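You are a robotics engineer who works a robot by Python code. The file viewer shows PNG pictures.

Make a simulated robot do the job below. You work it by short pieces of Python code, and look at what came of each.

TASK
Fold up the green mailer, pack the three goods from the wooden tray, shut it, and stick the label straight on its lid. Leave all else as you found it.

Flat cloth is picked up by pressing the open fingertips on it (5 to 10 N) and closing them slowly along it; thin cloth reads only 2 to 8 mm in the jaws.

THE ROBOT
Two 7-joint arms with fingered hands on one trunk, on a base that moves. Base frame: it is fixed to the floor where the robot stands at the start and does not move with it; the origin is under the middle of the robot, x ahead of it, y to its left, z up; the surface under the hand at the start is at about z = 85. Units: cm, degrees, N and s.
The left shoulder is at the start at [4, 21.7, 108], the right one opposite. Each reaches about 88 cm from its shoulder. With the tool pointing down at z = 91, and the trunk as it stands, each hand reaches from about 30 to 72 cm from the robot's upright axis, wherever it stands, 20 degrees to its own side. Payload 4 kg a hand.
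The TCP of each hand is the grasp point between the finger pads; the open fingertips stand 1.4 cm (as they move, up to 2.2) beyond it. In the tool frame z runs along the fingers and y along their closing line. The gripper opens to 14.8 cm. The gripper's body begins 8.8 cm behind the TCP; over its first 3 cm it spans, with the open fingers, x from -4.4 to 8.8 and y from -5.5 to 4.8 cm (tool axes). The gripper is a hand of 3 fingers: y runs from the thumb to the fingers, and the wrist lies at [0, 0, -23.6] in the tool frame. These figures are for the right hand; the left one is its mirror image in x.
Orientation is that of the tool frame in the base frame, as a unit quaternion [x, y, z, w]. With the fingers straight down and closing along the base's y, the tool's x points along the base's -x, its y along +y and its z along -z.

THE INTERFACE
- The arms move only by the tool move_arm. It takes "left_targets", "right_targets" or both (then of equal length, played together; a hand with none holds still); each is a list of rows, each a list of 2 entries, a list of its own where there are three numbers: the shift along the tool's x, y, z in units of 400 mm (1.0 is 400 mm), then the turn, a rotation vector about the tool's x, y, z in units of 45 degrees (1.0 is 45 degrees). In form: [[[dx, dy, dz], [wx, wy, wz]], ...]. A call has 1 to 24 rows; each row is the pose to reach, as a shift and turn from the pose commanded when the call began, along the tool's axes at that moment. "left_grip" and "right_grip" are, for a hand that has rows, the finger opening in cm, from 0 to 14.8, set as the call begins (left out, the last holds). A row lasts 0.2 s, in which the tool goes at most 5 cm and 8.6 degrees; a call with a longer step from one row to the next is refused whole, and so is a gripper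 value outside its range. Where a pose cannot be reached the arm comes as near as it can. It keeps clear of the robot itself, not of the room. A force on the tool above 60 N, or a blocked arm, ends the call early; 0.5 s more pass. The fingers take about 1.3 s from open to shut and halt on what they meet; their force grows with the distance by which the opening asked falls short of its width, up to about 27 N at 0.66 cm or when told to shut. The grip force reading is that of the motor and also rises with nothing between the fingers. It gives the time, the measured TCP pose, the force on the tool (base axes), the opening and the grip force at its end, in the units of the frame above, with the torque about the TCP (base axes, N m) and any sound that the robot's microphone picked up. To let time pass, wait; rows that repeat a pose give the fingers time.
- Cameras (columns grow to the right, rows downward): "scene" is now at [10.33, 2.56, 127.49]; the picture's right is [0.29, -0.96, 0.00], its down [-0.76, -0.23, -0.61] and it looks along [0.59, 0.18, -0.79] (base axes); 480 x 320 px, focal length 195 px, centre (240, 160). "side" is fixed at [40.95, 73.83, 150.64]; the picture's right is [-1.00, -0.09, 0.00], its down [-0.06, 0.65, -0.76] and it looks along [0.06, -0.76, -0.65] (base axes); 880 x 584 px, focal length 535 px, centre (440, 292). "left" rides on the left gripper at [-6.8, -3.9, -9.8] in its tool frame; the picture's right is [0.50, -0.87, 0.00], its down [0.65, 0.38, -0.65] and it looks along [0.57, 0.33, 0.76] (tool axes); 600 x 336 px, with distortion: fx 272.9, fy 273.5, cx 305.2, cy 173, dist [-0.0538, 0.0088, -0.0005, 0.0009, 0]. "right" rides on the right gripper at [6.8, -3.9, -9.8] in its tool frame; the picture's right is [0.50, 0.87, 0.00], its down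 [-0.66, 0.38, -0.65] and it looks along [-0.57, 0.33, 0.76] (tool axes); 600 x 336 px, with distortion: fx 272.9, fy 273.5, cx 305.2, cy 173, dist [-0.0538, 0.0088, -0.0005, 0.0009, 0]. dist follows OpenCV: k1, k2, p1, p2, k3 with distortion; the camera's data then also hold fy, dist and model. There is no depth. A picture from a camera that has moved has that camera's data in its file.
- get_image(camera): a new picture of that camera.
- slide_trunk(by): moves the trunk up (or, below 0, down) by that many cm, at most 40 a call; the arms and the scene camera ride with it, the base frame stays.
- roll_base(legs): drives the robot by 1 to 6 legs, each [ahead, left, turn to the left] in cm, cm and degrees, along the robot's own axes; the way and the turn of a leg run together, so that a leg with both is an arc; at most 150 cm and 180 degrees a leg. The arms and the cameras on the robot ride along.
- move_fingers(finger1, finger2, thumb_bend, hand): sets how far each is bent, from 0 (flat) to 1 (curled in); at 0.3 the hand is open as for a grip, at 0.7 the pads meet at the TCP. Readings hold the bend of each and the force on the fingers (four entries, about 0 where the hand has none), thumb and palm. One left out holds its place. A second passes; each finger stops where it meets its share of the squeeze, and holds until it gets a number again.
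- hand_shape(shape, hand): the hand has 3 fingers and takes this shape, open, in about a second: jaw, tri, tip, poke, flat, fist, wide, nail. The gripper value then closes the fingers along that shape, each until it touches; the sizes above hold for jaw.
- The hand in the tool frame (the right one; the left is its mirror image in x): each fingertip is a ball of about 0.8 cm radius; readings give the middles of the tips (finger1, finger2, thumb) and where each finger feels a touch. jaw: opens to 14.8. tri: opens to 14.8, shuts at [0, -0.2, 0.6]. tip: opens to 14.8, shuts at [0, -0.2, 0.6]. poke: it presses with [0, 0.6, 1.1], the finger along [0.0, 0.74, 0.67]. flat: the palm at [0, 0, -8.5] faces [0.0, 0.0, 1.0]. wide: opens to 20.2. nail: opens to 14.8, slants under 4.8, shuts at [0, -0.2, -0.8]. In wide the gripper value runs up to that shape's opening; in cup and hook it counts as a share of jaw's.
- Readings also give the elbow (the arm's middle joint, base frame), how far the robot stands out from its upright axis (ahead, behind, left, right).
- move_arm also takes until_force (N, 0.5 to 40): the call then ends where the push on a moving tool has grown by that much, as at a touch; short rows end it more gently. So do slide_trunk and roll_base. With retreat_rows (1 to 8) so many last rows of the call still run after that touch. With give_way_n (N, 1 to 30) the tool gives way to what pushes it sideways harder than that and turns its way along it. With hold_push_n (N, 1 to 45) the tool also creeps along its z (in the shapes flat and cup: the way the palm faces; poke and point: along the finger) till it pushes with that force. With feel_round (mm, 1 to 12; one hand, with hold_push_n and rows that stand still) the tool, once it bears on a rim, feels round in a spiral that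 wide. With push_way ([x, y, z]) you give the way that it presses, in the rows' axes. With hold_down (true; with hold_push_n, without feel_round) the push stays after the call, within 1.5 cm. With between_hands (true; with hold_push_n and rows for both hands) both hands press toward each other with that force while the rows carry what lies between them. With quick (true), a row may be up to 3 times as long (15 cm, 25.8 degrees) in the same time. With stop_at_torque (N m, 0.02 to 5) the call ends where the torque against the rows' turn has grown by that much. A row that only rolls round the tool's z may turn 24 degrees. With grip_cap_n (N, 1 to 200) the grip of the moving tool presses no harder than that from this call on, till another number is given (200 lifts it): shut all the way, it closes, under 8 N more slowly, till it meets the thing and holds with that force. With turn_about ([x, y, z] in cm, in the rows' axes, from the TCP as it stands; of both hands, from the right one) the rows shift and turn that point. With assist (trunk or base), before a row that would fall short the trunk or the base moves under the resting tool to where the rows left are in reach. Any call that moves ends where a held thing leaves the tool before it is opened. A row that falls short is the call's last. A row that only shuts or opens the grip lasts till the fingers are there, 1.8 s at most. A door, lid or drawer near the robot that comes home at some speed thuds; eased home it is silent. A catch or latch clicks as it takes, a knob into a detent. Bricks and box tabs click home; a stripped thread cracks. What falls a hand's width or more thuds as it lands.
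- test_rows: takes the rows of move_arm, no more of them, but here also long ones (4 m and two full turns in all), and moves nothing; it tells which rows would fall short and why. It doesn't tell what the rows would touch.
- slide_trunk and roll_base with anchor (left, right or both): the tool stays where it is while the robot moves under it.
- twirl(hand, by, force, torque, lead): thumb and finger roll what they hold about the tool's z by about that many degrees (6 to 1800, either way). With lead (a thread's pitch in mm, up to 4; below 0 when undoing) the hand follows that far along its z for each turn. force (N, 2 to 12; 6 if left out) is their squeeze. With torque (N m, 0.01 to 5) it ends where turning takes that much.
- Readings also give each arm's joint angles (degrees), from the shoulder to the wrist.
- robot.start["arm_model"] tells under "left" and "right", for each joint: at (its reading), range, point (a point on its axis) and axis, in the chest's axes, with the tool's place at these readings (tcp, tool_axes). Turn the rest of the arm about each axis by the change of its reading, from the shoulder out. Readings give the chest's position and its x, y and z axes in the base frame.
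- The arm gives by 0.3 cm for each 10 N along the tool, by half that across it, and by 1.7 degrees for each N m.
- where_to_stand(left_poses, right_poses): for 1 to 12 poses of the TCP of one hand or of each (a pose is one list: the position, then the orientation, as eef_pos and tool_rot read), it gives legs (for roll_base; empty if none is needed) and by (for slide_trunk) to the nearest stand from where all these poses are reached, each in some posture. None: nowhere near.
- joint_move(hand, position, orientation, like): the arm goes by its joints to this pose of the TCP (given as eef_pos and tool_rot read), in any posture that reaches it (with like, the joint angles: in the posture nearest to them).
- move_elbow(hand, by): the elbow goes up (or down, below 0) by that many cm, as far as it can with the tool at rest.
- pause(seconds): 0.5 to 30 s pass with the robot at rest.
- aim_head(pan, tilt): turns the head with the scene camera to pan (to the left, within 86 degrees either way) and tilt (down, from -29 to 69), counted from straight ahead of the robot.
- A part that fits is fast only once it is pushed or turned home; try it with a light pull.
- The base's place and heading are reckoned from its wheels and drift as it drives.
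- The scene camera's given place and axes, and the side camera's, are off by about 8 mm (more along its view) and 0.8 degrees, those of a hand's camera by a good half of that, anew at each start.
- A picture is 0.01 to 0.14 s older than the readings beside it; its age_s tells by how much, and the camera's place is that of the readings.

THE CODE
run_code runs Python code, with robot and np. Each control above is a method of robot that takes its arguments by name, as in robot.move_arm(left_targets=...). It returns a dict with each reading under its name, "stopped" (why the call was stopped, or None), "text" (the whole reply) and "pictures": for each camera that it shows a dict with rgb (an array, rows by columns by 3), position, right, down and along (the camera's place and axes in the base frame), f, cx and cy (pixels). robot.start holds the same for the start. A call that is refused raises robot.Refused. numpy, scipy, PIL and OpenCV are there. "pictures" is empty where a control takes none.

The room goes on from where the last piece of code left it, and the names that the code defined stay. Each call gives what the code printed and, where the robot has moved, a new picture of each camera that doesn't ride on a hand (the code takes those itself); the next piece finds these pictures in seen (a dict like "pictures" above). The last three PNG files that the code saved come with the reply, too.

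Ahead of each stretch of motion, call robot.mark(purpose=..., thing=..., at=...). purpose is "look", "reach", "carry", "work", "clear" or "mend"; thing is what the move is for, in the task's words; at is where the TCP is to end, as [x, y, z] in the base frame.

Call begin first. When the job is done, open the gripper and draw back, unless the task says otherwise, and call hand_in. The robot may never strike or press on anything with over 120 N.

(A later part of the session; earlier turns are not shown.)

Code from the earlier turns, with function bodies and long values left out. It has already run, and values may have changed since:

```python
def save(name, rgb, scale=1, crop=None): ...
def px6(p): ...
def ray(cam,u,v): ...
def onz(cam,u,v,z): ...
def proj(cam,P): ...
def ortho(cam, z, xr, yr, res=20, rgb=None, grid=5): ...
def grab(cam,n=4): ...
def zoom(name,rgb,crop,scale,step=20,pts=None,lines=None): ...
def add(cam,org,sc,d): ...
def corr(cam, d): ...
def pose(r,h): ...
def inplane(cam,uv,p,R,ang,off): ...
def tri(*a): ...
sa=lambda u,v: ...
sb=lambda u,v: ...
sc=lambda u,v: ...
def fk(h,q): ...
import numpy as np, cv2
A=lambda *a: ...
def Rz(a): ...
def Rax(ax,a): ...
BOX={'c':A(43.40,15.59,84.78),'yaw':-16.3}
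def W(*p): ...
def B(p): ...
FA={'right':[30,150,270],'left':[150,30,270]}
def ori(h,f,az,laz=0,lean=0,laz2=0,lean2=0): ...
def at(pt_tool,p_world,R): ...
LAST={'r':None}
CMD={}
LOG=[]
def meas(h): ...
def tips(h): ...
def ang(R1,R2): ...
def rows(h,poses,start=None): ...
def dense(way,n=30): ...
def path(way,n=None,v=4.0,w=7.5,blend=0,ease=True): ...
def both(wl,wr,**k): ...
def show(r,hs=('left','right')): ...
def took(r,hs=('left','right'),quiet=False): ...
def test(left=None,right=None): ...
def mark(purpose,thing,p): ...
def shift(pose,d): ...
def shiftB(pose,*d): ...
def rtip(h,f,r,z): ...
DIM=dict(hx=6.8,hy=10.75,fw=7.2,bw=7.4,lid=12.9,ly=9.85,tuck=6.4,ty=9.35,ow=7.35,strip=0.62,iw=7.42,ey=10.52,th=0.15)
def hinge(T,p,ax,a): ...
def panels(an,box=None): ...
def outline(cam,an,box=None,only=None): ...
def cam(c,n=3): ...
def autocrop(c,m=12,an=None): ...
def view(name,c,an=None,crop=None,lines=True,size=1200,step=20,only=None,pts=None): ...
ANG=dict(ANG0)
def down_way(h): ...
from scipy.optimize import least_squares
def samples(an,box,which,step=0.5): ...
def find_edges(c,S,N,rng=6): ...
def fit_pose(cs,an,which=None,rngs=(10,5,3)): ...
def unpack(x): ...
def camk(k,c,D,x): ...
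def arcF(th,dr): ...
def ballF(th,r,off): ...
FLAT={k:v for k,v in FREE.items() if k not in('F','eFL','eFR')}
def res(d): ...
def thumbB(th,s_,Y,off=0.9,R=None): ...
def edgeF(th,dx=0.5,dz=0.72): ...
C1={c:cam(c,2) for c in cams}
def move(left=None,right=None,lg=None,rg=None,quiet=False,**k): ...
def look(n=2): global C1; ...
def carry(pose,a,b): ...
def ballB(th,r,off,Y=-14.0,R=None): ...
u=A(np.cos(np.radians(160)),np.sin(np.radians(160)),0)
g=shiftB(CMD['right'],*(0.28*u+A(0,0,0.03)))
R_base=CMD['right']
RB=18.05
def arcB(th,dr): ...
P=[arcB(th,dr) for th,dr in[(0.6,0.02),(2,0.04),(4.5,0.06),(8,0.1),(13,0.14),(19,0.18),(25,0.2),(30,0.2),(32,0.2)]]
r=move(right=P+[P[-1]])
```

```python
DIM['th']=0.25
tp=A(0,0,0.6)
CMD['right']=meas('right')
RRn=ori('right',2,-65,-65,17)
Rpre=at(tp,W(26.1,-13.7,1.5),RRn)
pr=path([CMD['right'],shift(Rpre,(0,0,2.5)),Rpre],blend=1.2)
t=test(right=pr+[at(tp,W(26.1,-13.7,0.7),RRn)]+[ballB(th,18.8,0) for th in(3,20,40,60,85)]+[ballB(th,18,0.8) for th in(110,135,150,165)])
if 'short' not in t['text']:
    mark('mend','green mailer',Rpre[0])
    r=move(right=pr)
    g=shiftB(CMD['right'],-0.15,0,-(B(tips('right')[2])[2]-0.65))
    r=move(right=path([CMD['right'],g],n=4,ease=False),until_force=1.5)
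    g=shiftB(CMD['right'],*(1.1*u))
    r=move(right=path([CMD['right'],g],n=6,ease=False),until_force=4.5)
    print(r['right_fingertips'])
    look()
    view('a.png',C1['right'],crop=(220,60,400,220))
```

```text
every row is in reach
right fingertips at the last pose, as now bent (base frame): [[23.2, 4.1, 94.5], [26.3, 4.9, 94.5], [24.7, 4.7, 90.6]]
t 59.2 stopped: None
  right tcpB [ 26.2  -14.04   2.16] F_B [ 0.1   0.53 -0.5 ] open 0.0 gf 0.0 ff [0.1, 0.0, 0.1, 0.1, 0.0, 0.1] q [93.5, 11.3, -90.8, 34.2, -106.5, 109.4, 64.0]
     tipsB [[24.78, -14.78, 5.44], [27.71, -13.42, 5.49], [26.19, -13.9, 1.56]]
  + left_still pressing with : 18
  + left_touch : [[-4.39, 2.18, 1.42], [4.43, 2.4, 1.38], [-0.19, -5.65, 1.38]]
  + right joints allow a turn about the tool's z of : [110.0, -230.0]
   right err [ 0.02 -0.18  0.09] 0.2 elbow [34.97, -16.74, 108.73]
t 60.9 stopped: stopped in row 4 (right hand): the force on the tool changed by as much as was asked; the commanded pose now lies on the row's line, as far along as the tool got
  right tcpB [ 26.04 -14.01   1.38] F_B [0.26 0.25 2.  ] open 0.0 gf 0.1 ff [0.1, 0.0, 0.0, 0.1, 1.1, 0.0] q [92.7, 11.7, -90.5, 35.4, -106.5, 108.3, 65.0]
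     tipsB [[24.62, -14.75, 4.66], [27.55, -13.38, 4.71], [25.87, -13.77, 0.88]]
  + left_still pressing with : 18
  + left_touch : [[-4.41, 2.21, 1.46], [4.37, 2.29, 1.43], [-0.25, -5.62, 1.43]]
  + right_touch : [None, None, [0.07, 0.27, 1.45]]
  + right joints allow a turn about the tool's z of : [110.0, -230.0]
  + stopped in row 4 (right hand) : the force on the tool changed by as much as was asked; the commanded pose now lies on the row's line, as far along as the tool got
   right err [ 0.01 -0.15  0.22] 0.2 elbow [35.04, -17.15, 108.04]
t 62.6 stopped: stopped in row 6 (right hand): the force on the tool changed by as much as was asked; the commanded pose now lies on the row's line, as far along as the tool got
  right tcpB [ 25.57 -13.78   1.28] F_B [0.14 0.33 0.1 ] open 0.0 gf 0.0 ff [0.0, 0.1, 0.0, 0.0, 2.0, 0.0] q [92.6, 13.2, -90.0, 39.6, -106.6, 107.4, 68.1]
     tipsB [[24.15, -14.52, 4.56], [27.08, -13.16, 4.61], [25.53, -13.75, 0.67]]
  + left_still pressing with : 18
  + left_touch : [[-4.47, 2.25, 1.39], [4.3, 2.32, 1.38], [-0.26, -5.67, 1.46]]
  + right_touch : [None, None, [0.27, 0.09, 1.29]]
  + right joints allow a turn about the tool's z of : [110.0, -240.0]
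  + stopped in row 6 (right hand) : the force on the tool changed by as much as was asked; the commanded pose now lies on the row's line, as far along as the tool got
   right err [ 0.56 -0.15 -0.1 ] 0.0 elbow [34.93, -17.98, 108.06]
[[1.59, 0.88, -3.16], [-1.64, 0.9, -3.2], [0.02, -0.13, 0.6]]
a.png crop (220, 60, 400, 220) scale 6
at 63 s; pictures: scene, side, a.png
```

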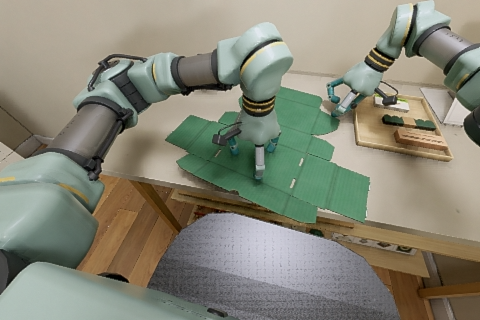

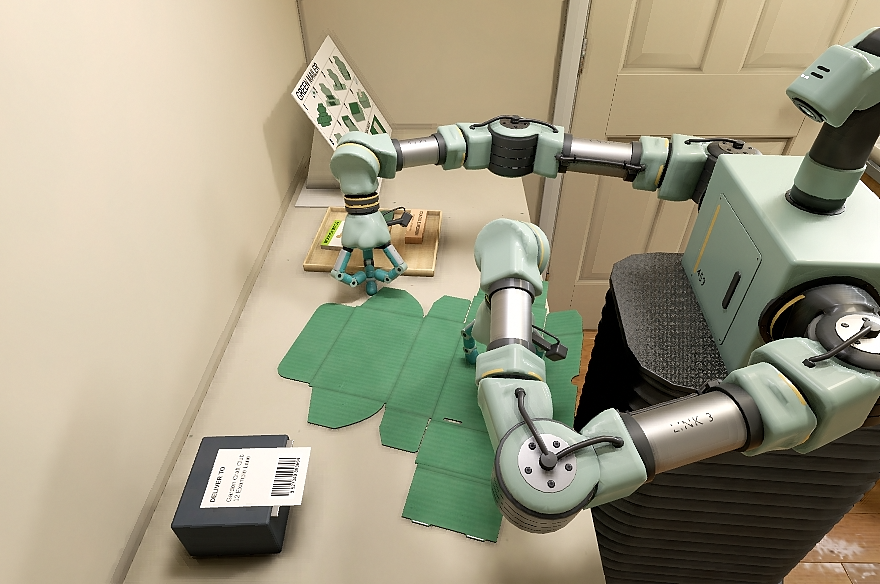

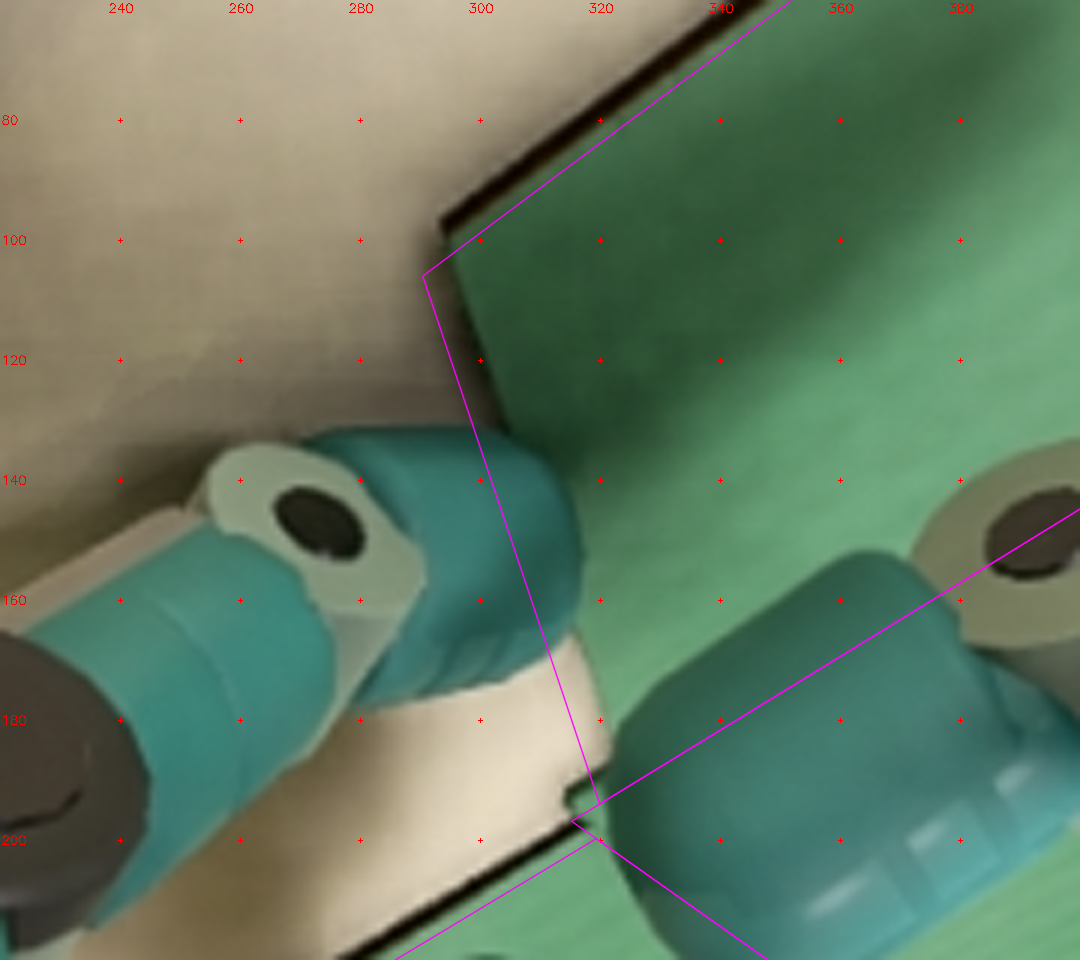

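```python
def way(h,*d): 
    v=Rz(BOX['yaw'])@A(*d); return list(map(float,CMD[h][1].T@(v/np.linalg.norm(v))))
R_base=CMD['right']
P=[arcB(th,dr) for th,dr in[(0,0.05),(0,0.05),(0.5,0.05),(1.3,0.05),(2.5,0.06),(4,0.07),(5.7,0.09),(7.5,0.11),(9.3,0.14),(11,0.17),(12.8,0.2),(14.5,0.22),(16,0.24)]]
mark('work','green mailer',P[-1][0])
r=move(right=P,hold_push_n=5,push_way=way('right',-1,0.15,-0.08))
print(r['right_fingertips'],r['right_moment'],r['left_ft_force'],r['left_finger forces'])
look()
view('a.png',C1['right'],dict(F=24,Bk=15)); view('b.png',C1['side'],dict(F=24,Bk=15),crop=(265,240,500,480))
```

```text
t 65.7 stopped: None
  right tcpB [ 24.64 -13.86   6.25] F_B [ 2.04 -0.53 -0.1 ] open 0.0 gf 0.0 ff [0.0, 0.1, 0.0, 0.0, 5.0, 0.0] q [97.2, 14.7, -90.4, 43.4, -106.3, 111.3, 69.6]
     tipsB [[23.22, -14.6, 9.52], [26.15, -13.23, 9.58], [24.59, -13.64, 5.74]]
  + left_still pressing with : 18
  + left_touch : [[-4.38, 2.3, 1.36], [4.39, 2.27, 1.44], [-0.21, -5.75, 1.38]]
  + right_touch : [None, None, [0.45, 0.09, 1.23]]
  + right joints allow a turn about the tool's z of : [110.0, -240.0]
   right err [ 0.01 -0.07  0.06] 0.2 elbow [34.44, -18.97, 111.04]
[[1.59, 0.88, -3.16], [-1.64, 0.9, -3.2], [-0.04, 0.06, 0.55]] [-0.03, -0.04, -0.02] [-1.2, 0.8, 18.6] [6.7, 6.9, 0.0, 0.0, 5.4, 0.1]
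a.png crop (0, 0, 600, 336) scale 2
b.png crop (265, 240, 500, 480) scale 5
at 66 s; pictures: scene, side, a.png, b.png
```

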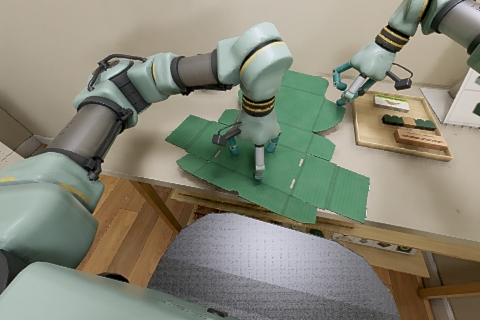

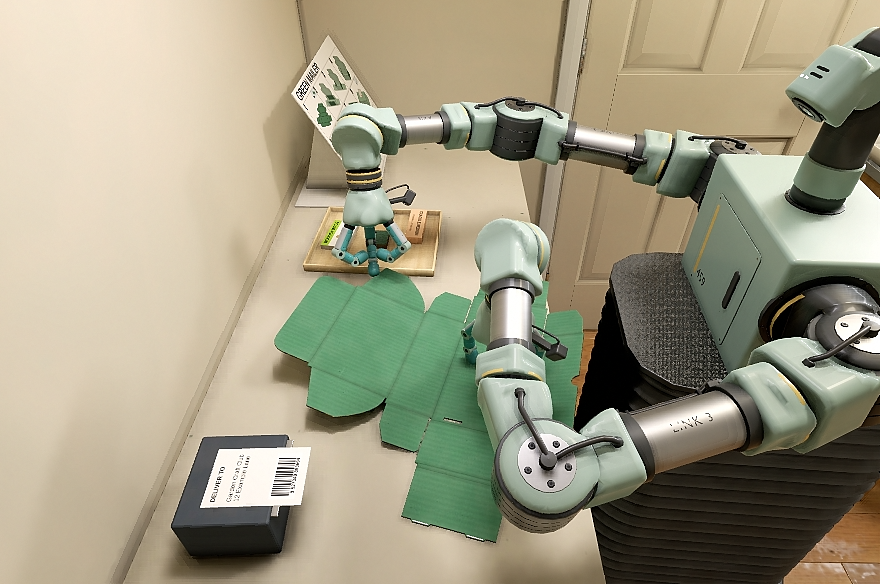

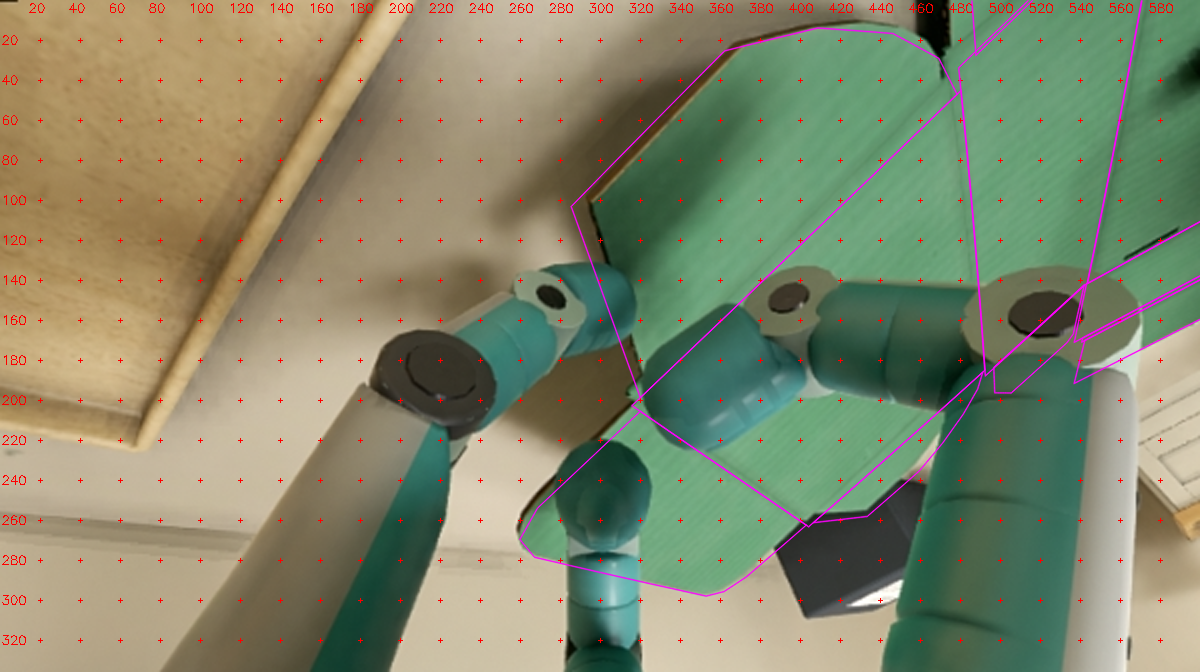

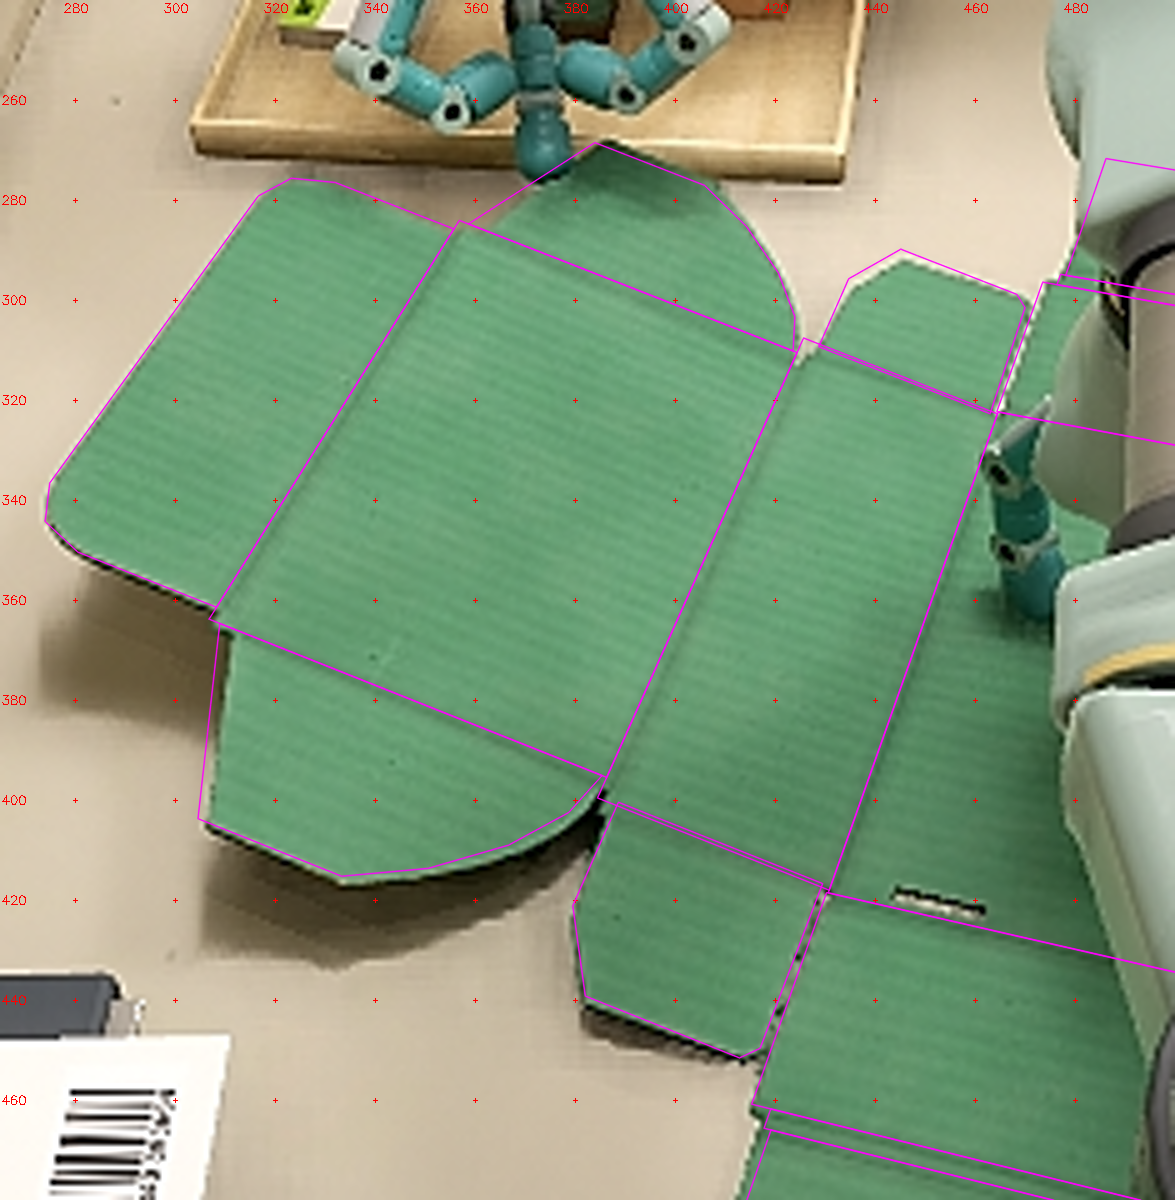

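```python
def swing(h,cB,hingeB,axisB,angs,drs=None):
    """translate the hand so that box point cB goes round the hinge"""
    out=[]; ax=np.array(axisB,float); v=cB-hingeB; v=v-ax*(v@ax); L=np.linalg.norm(v)
    for i,a in enumerate(angs):
        dr=0 if drs is None else drs[i]
        out.append(shiftB(CMD[h],*(Rax(ax,a)@v*(1-dr/L)-v)))
    return out
hB=A(6.8,0,0.12)
def contactB(): return B(tips('right')[2])+A(-0.6,0,-0.6)
def angB():
    c=contactB()-hB; return np.degrees(np.arctan2(c[2],c[0])), np.hypot(c[0],c[2])
print(angB())
P=swing('right',contactB(),hB,[0,-1,0],[1,3,6,9,12,15,18,21,24,27,29],np.linspace(0,0.15,11))
mark('work','green mailer',P[-1][0])
t=np.radians(32)
r=move(right=P,hold_push_n=5,push_way=way('right',-np.cos(t),0.15,-np.sin(t)))
print(angB(),r['right_fingertips'],r['left_ft_force'],r['left_finger forces'])
look()
view('a.png',C1['right'],dict(F=24,Bk=40,lid=8)); view('b.png',C1['side'],dict(F=24,Bk=40,lid=8),crop=(265,200,500,480))
```

```text
(np.float64(16.28123375715722), np.float64(17.909137630152767))
t 68.4 stopped: None
  right tcpB [ 19.94 -13.97  13.62] F_B [ 3.58 -1.15  0.3 ] open 0.0 gf 0.0 ff [0.0, 0.0, 0.0, 0.1, 6.8, 0.1] q [104.3, 20.5, -88.5, 59.5, -105.2, 115.8, 79.7]
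     tipsB [[18.52, -14.71, 16.9], [21.45, -13.34, 16.95], [19.89, -13.71, 13.08]]
  + left_still pressing with : 18
  + left_touch : [[-4.32, 2.21, 1.44], [4.44, 2.26, 1.37], [-0.03, -5.74, 1.4]]
  + right_touch : [None, None, [0.44, 0.18, 1.35]]
  + right joints allow a turn about the tool's z of : [110.0, -250.0]
   right err [-0.01 -0.11 -0.23] 0.1 elbow [32.96, -22.4, 115.09]
(np.float64(44.70540361248858), np.float64(17.572024433755978)) [[1.59, 0.88, -3.16], [-1.64, 0.9, -3.2], [-0.06, 0.09, 0.59]] [-1.3, 0.4, 18.8] [6.4, 7.0, 0.0, 0.0, 5.3, 0.0]
a.png crop (0, 0, 600, 336) scale 2
b.png crop (265, 200, 500, 480) scale 4
at 68 s; pictures: scene, side, a.png, b.png
```

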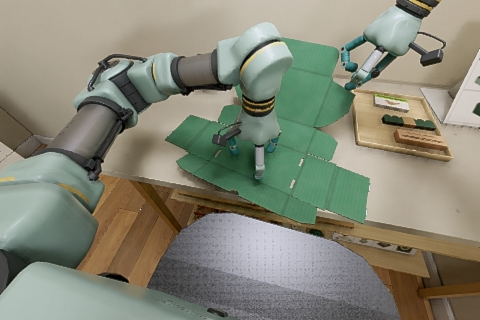

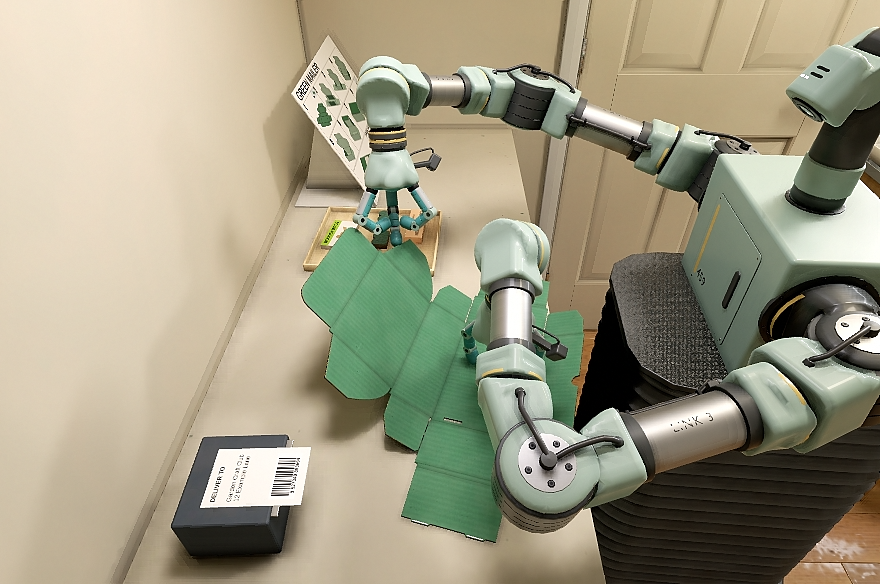

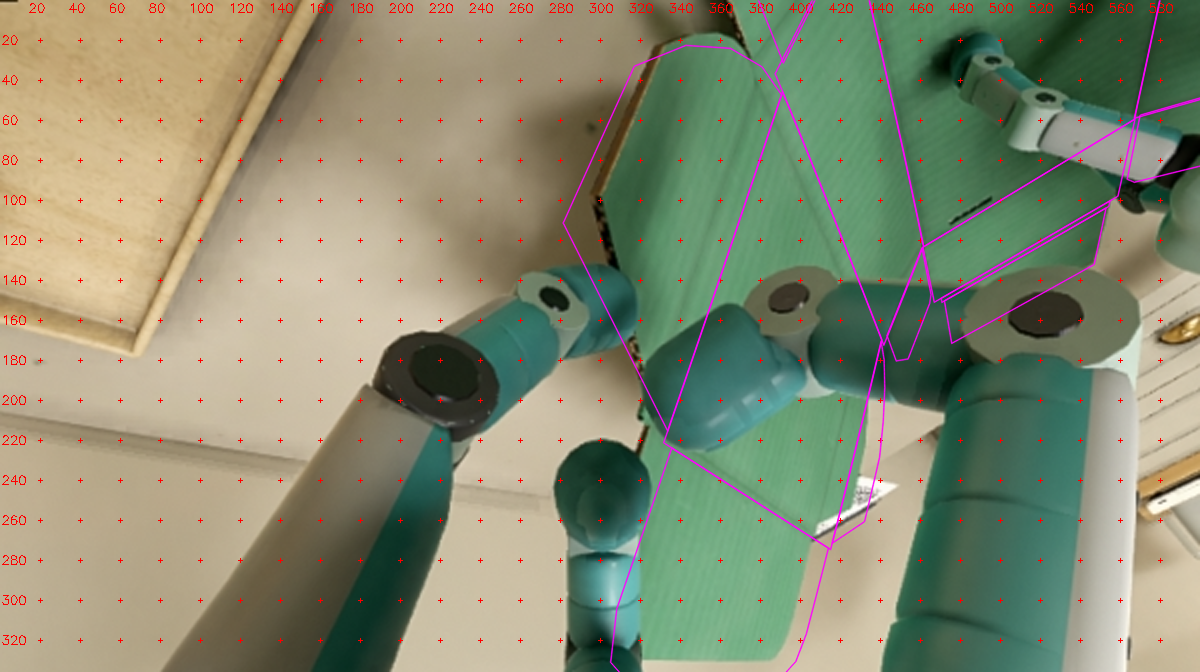

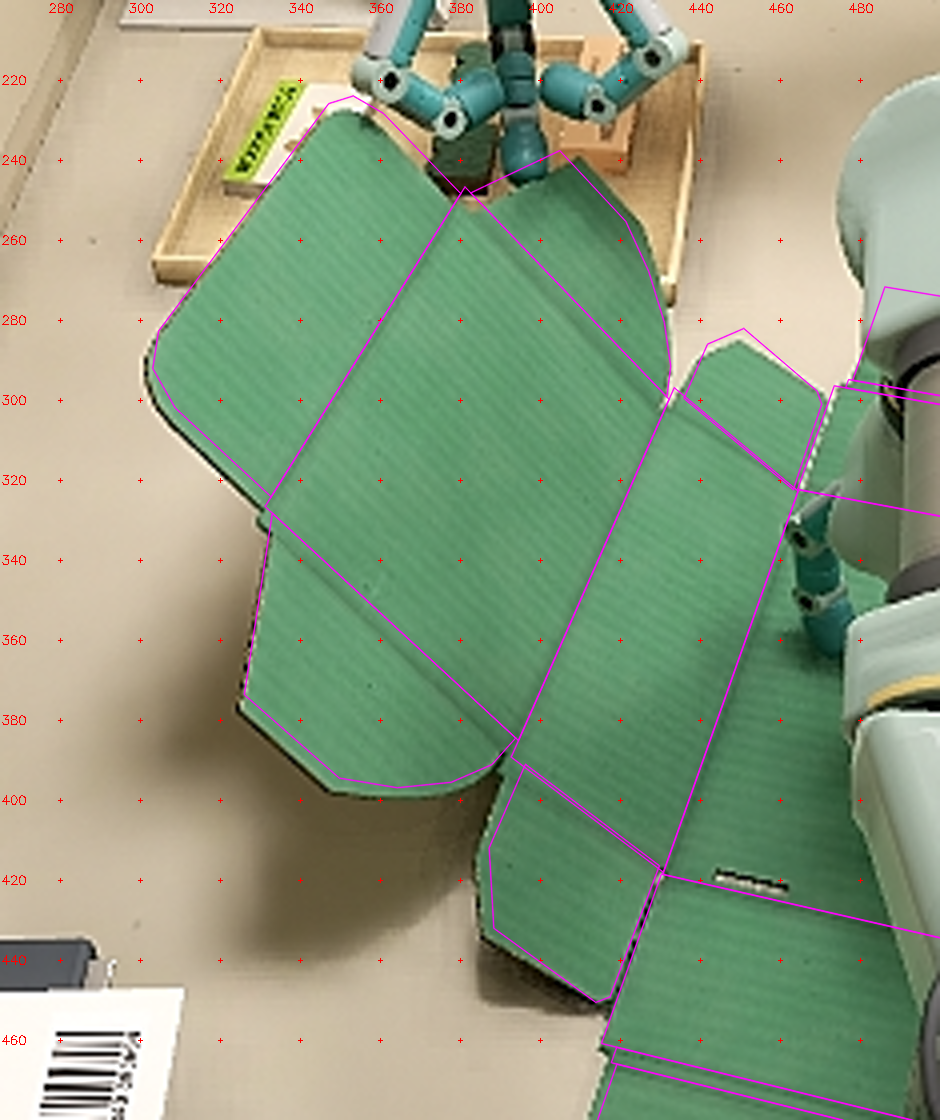

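```python
P=swing('right',contactB(),hB,[0,-1,0],[1.5,4.5,8,12,16,20,24,28,32,35,37],np.linspace(0,0.0,11))
mark('work','green mailer',P[-1][0])
t=np.radians(62)
r=move(right=P,hold_push_n=4.5,push_way=way('right',-np.cos(t),0.1,-np.sin(t)))
print(angB(),r['right_fingertips'],r['left_ft_force'],r['left_finger forces'])
look()
view('a.png',C1['right'],dict(F=24,Bk=76,lid=9)); view('b.png',C1['side'],dict(F=24,Bk=76,lid=9),crop=(300,170,540,480))
```

```text
t 71.1 stopped: None
  right tcpB [  9.78 -13.91  18.64] F_B [0.98 0.19 0.3 ] open 0.0 gf 0.0 ff [0.0, 0.1, 0.0, 0.0, 1.6, 0.0] q [107.9, 28.0, -81.2, 86.0, -102.6, 116.7, 100.7]
     tipsB [[8.36, -14.65, 21.92], [11.29, -13.28, 21.97], [9.67, -13.81, 18.1]]
  + left_still pressing with : 18
  + left_touch : [[-4.43, 2.3, 1.41], [4.37, 2.28, 1.41], [-0.1, -5.71, 1.4]]
  + right_touch : [None, None, [0.54, 0.03, 1.41]]
  + right joints allow a turn about the tool's z of : [100.0, -270.0]
   right err [-0.21  0.06 -0.01] 0.0 elbow [30.69, -26.89, 117.19]
(np.float64(82.5655437154374), np.float64(17.52529007356702)) [[1.59, 0.88, -3.16], [-1.64, 0.9, -3.2], [0.06, -0.02, 0.56]] [-0.9, 0.4, 19.0] [6.4, 6.7, 0.0, 0.1, 5.5, 0.0]
a.png crop (0, 0, 600, 336) scale 2
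b.png crop (300, 170, 540, 480) scale 3
at 71 s; pictures: scene, side, a.png, b.png
```

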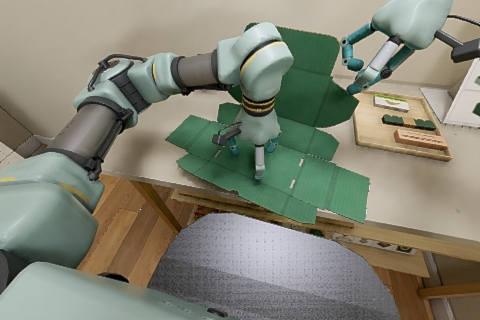

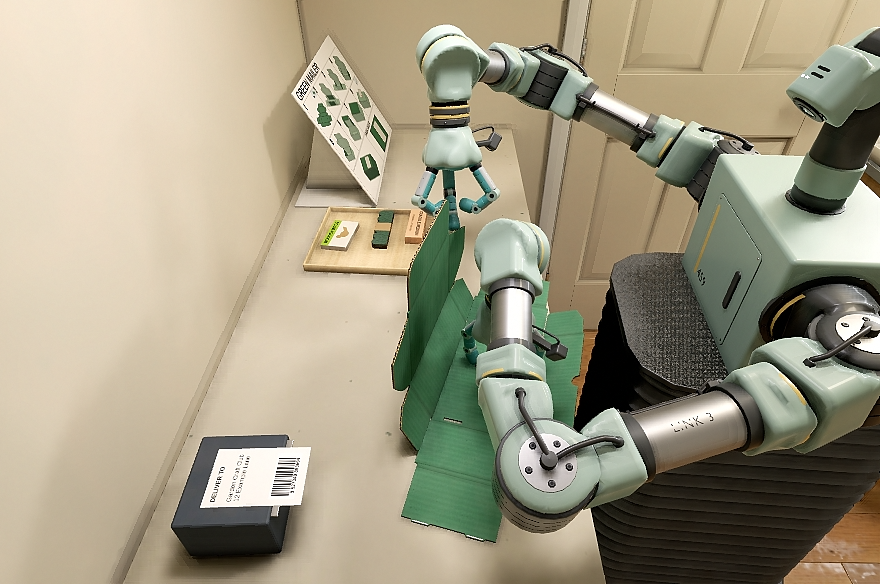

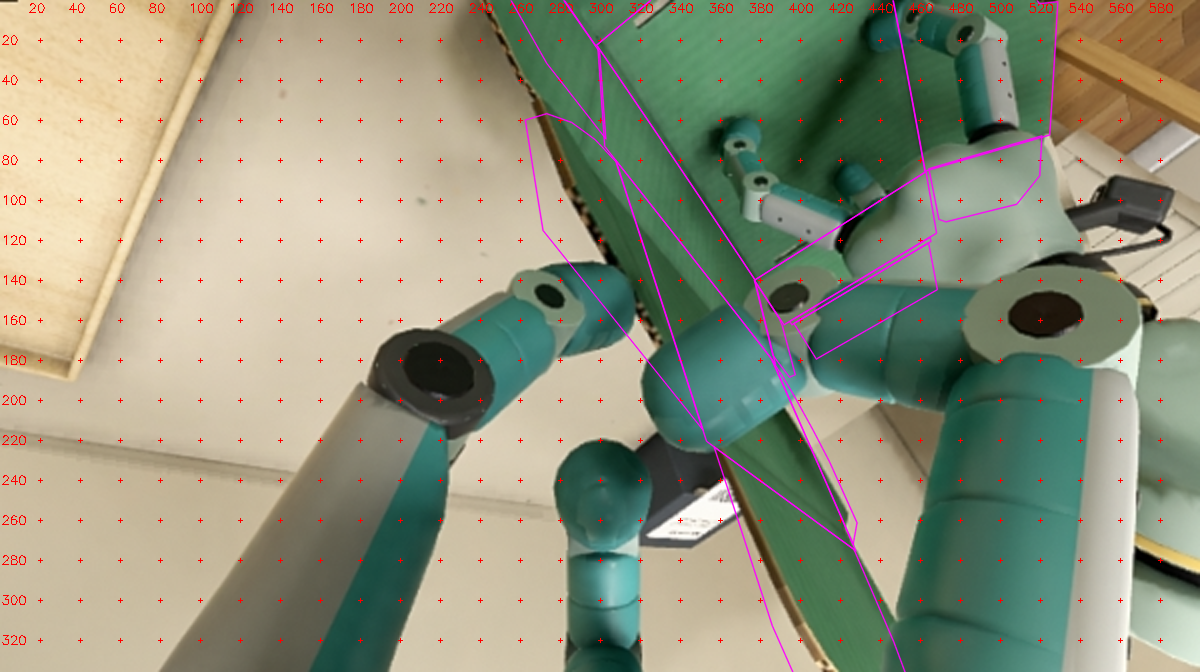

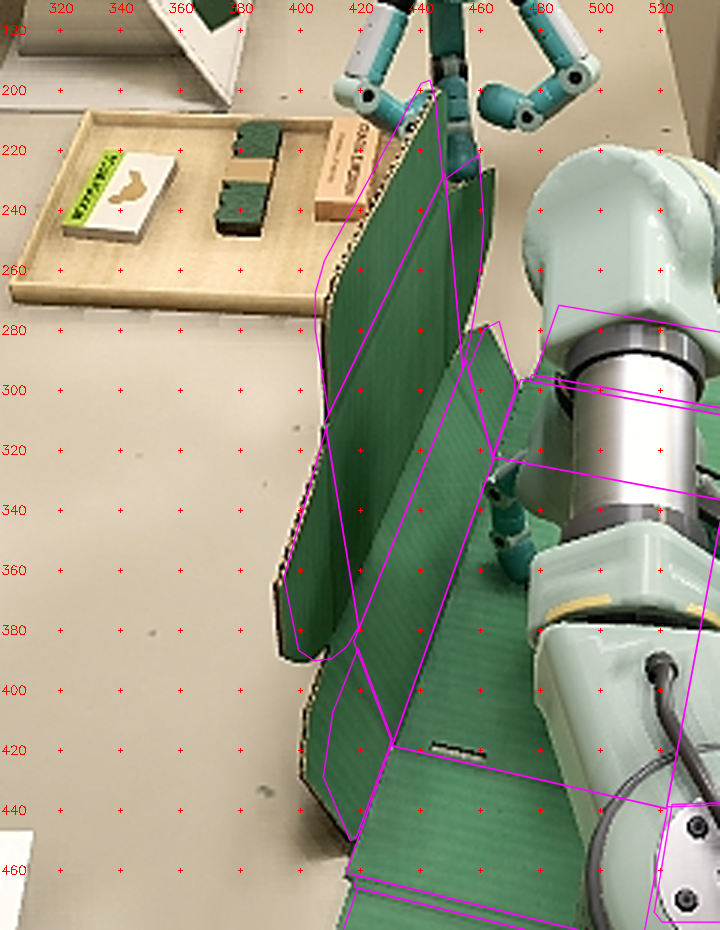

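```python
lib5=r'''
def fit_picks(picks,free,an=None,pose=False,upd=True):
    an=dict(ANG if an is None else an); x0=[an.get(k,0) for k in free]+([BOX['c'][0],BOX['c'][1],BOX['yaw']] if pose else [])
    def mk(x):
        a=dict(an); a.update(dict(zip(free,x)))
        b={'c':A(x[-3],x[-2],BOX['c'][2]),'yaw':x[-1]} if pose else BOX
        return a,b
    def res(x):
        a,b=mk(x); pn=panels(a,b)
        return np.concatenate([proj(C1[c],pn[n][0][i])[0]-np.array(uv) for c,n,i,uv in picks]+[(np.array(x)-x0)*0.002])
    s=least_squares(res,x0,loss='soft_l1'); a,b=mk(s.x)
    print({k:round(a[k],1) for k in free},b if pose else '',s.fun[:2*len(picks)].round(1))
    if upd: ANG.update(a); BOX.update(b)
    return a
'''
open('lib5.py','w').write(lib5); exec(lib5)
DIM['bw']=7.3; DIM['lid']=13.0
look(4)
view('a.png',C1['side'],crop=(380,190,480,330),lines=False,step=10); view('b.png',C1['side'],crop=(380,330,480,465),lines=False,step=10); view('c.png',C1['scene'],crop=(220,10,380,170),lines=False,step=10)
```

```text
a.png crop (380, 190, 480, 330) scale 8
b.png crop (380, 330, 480, 465) scale 8
c.png crop (220, 10, 380, 170) scale 7
at 71 s; pictures: a.png, b.png, c.png
```

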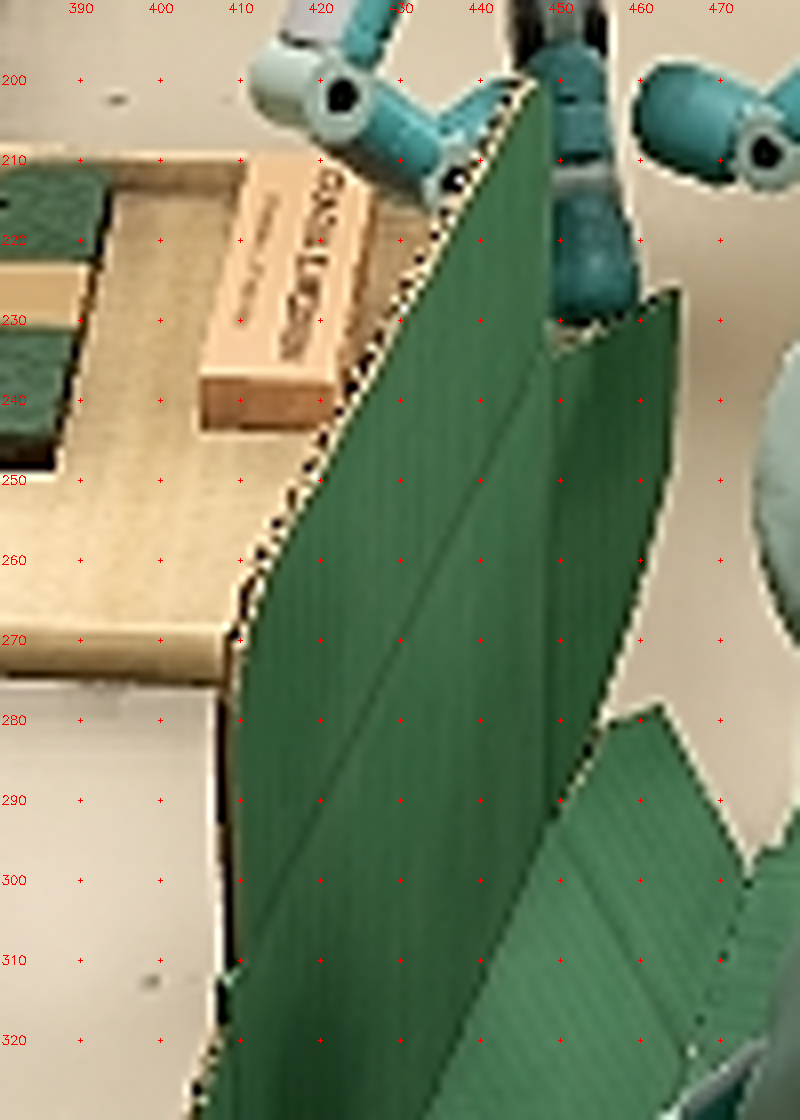

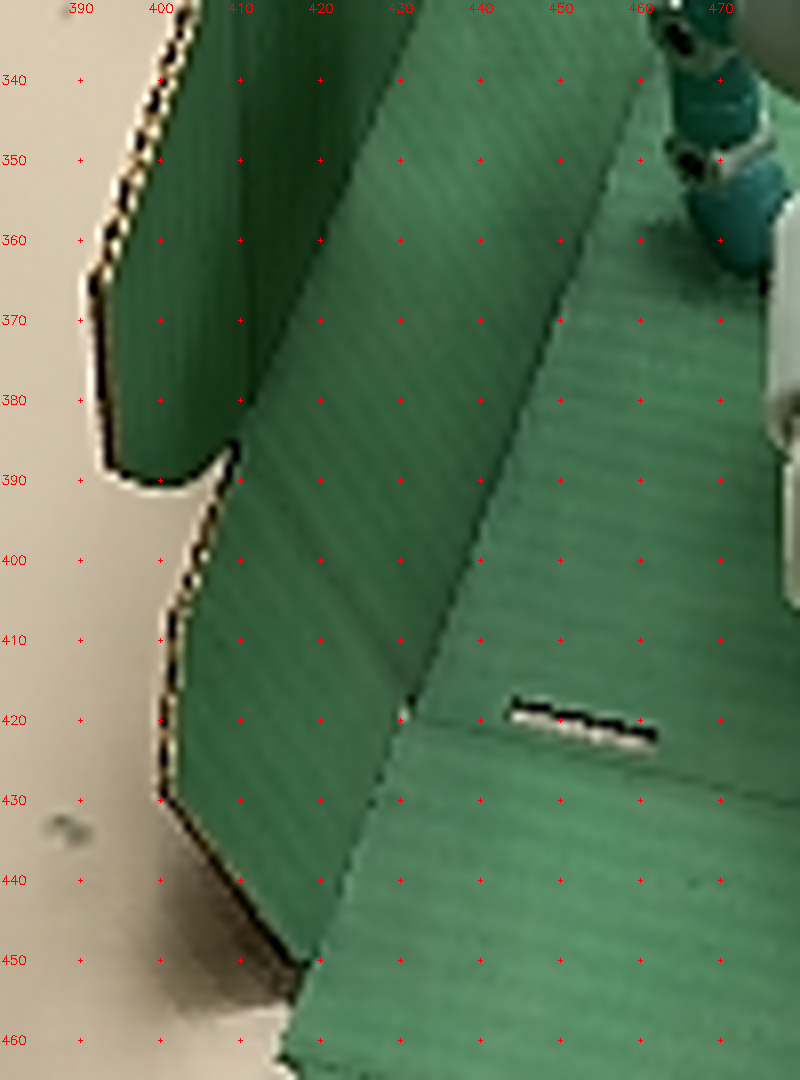

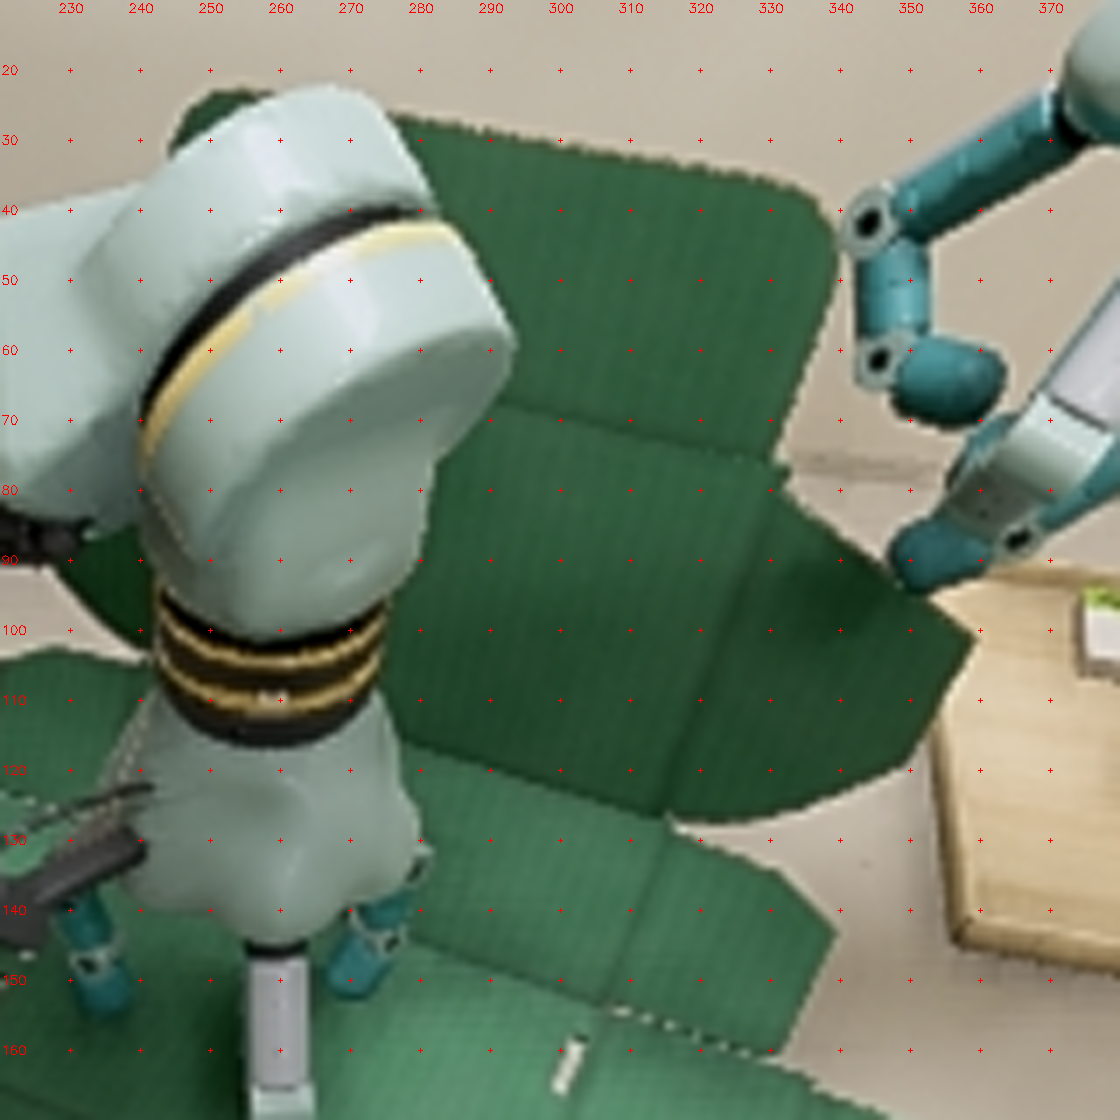

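```python
za=lambda u,v:(380+u/8,190+v/8); zb=lambda u,v:(380+u/8,330+v/8); zc=lambda u,v:(220+u/7,10+v/7)
ANG.update(Bk=63,lid=27,dR=8)
fit_picks([('side','eBL',3,zb(172,795)),('side','eBL',4,zb(182,612)),('side','dL',5,zb(103,280)),('side','dL',4,zb(113,468)),('side','eBR',3,za(663,705)),('side','dR',5,za(681,289)),('side','lid',1,za(232,985)),
 ('scene','eBR',3,zc(838,934)),('scene','eBR',4,zc(778,872)),('scene','dR',5,zc(975,636)),('scene','dR',4,zc(910,762)),('scene','lid',2,zc(792,467)),('scene','lid',3,zc(668,820))],['Bk','lid','dR','dL'])
```

```text
{'Bk': np.float64(65.5), 'lid': np.float64(25.5), 'dR': np.float64(11.1), 'dL': np.float64(-0.5)}  [-0.4 -0.7 -0.   0.9  0.  -0.8  0.3 -0.8 -1.7 -0.6  0.4 -1.3  0.2 -0.2 -0.  -1.2 -0.1 -0.8 -0.3 -0.3 -0.8 -0.6 -1.4 -0.6 -2.4 -1. ]
at 71 s; pictures: none, as the robot has not moved
```

```python
lib6=r'''
from functools import lru_cache
@lru_cache(None)
def finger2d(r,z):
    def f(q):
        a1=q[0];a2=a1-q[1];a3=a2-0.58*q[1]; P=[A(3.4,-9.3)]
        for L,a in((5.6,a1),(3.5,a2),(2.1,a3)): P.append(P[-1]+L*A(np.sin(a),np.cos(a)))
        return np.array(P)
    s=least_squares(lambda q:f(q)[-1]-[r,z],[0.4,0.6],bounds=([-1,0],[1.6,2.0])); P=f(s.x); P[-1]=[r,z]; return P
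def jaw_tips(h,op,nail=False):
    ops=op if np.ndim(op) else [op]*3
    return [rtip(h,f,ops[f]/2+0.8,-0.8 if nail else 0.6) for f in range(3)]
def hand_pts(h,pose,tp_):
    """spheres (name, centre, radius) in the base frame"""
    S=[]
    for f in range(3):
        a=np.radians(FA[h][f]); e=A(np.cos(a),np.sin(a),0); t=np.array(tp_[f],float)
        J=finger2d(round(float(t@e),2),round(float(t[2]),2)); J3=[e*j[0]+A(0,0,j[1]) for j in J]
        for k,(n,rad) in enumerate((('prox',1.0),('mid',0.9),('dist',0.85))):
            for s in np.linspace(0,1,5)[:-1]: S.append(('f%d_%s'%(f,n),J3[k]+(J3[k+1]-J3[k])*s,rad))
        S.append(('f%d_tip'%f,J3[3],0.85))
    for a in np.arange(0,360,30):
        e=A(np.cos(np.radians(a)),np.sin(np.radians(a)),0)
        S+=[('palm',3.5*e+A(0,0,-9.8),1.3),('palm',3.0*e+A(0,0,-12.5),1.5)]
    S+=[('palm',A(0,0,-10.5),2.0),('flange',A(0,0,-15.5),3.9),('flange',A(0,0,-18.5),3.9),('wrist',A(0,0,-24.5),6.3)]
    sx=1 if h=='right' else -1
    S+=[('cam',A(sx*7.6,-4.4,-10.9),2.1),('cam',A(sx*5.4,-3.1,-11.2),0.9)]
    p,R=pose
    return [s[0] for s in S],np.array([p+R@s[1] for s in S]),np.array([s[2] for s in S])
def poly_dist(P,T,Q):
    n=T[:3,2]; ex=T[:3,0]; ey=T[:3,1]
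    q=np.stack([(Q-P[0])@ex,(Q-P[0])@ey],1); h=(Q-P[0])@n; v=np.stack([(P-P[0])@ex,(P-P[0])@ey],1).astype(np.float32)
    d=np.array([max(0,-cv2.pointPolygonTest(v,(float(a),float(b)),True)) for a,b in q])
    return np.hypot(d,h)
def obstacles(Q):
    out={'table':np.where(Q[:,0]>26.6-0.067*Q[:,1]-1,Q[:,2]-85.0,99)}
    for n,(c,yw,hs) in OBST.items():
        q=np.abs((Q-c)@Rz(yw))-hs; out[n]=np.linalg.norm(np.maximum(q,0),axis=1)
    return out
OBST={'disp':(A(68.2,41.5,88.5),6.7,A(5.6,6.0,3.6)),'label':(A(65.3,41.2,92.15),6.7,A(5.9,3.95,0.1)),'tray':(A(62.0,-20.2,86),0,A(13,12,1.1)),'goods':(A(62,-23,86.6),0,A(12,7,1.7))}
def clear(h,pose,tp_,an=None,box=None,thr=1.0,other=None,skip=()):
    N,Q,Rr=hand_pts(h,pose,tp_); res={}
    D={n:poly_dist(P,T,Q)-DIM['th']/2 for n,(P,T) in panels(ANG if an is None else an,box).items()}
    D.update(obstacles(Q))
    if other is not None:
        N2,Q2,R2=other; D['hand']=(np.linalg.norm(Q[:,None]-Q2[None],axis=2)-R2[None]).min(1)
    for n,d in D.items():
        if n in skip: continue
        d=d-Rr
        for i in np.where(d<thr)[0]:
            k=(N[i],n); res[k]=min(res.get(k,9),d[i])
    return ' '.join('%s/%s %.1f'%(a,b,v) for (a,b),v in sorted(res.items(),key=lambda x:x[1]))
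def rot_about(pose,pW,axW,a):
    R=Rax(axW,a); return (pW+R@(pose[0]-pW),R@pose[1])
'''
open('lib6.py','w').write(lib6); exec(lib6)
for r_,z_ in((8.2,.6),(5.5,.6),(3,.6),(0.9,.6),(3,-.8),(1.85,-3.15)): print(finger2d(r_,z_).round(1).tolist())
TL=LAST['r']['left_fingertips']; T=tips('left'); ax=T[0]-T[2]; ax[2]=0
Lnow=meas('left')
for lean,an in[(0,dict(Bk=65,lid=25)),(0,dict(Bk=75,lid=25)),(12,dict(Bk=85,lid=26)),(25,dict(Bk=95,lid=27)),(30,dict(Bk=102,lid=27)),(40,dict(Bk=105,lid=27))]:
    Lp=rot_about(Lnow,T[0],ax,lean); a=dict(ANG); a.update(an)
    print(lean,an,B(Lp[0]-23.6*Lp[1][:,2]),clear('left',Lp,TL,a,thr=2,skip=('table','base')))
```

```text
[[3.4, -9.3], [6.7, -4.8], [7.9, -1.5], [8.2, 0.6]]
[[3.4, -9.3], [6.7, -4.8], [6.5, -1.3], [5.5, 0.6]]
[[3.4, -9.3], [5.7, -4.2], [4.5, -0.9], [3.0, 0.6]]
[[3.4, -9.3], [4.3, -3.8], [2.5, -0.7], [0.9, 0.6]]
[[3.4, -9.3], [6.6, -4.7], [4.9, -1.7], [3.0, -0.8]]
[[3.4, -9.3], [6.7, -4.8], [3.9, -2.6], [1.8, -3.2]]
0 {'Bk': 65, 'lid': 25} [-1.53  0.84 25.46] f0_tip/F 0.7 f0_dist/F 0.9
0 {'Bk': 75, 'lid': 25} [-1.53  0.84 25.46] wrist/tuck 0.4 f0_tip/F 0.7 f0_dist/F 0.9
12 {'Bk': 85, 'lid': 26} [-6.04  3.14 25.43] wrist/tuck 0.2 f0_tip/F 0.8 f0_dist/F 0.8
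25 {'Bk': 95, 'lid': 27} [-10.8    5.56  24.21] wrist/tuck 0.6 f0_tip/F 0.8 f0_dist/F 0.8 f1_mid/lid 1.6 f0_mid/F 1.6 f1_prox/lid 2.0
30 {'Bk': 102, 'lid': 27} [-12.55   6.44  23.42] wrist/tuck -0.3 f1_mid/lid 0.4 flange/tuck 0.7 f0_dist/F 0.7 f0_tip/F 0.8 f1_prox/lid 0.8 palm/lid 1.4 palm/tuck 1.4 f0_mid/F 1.4 f1_dist/lid 1.6
40 {'Bk': 105, 'lid': 27} [-15.83   8.11  21.35] f1_mid/lid 0.4 f0_dist/F 0.7 f0_tip/F 0.8 cam/F 0.8 f1_prox/lid 0.9 f0_mid/F 1.0 f1_dist/lid 1.2 wrist/tuck 1.8
at 71 s; pictures: none, as the robot has not moved
```

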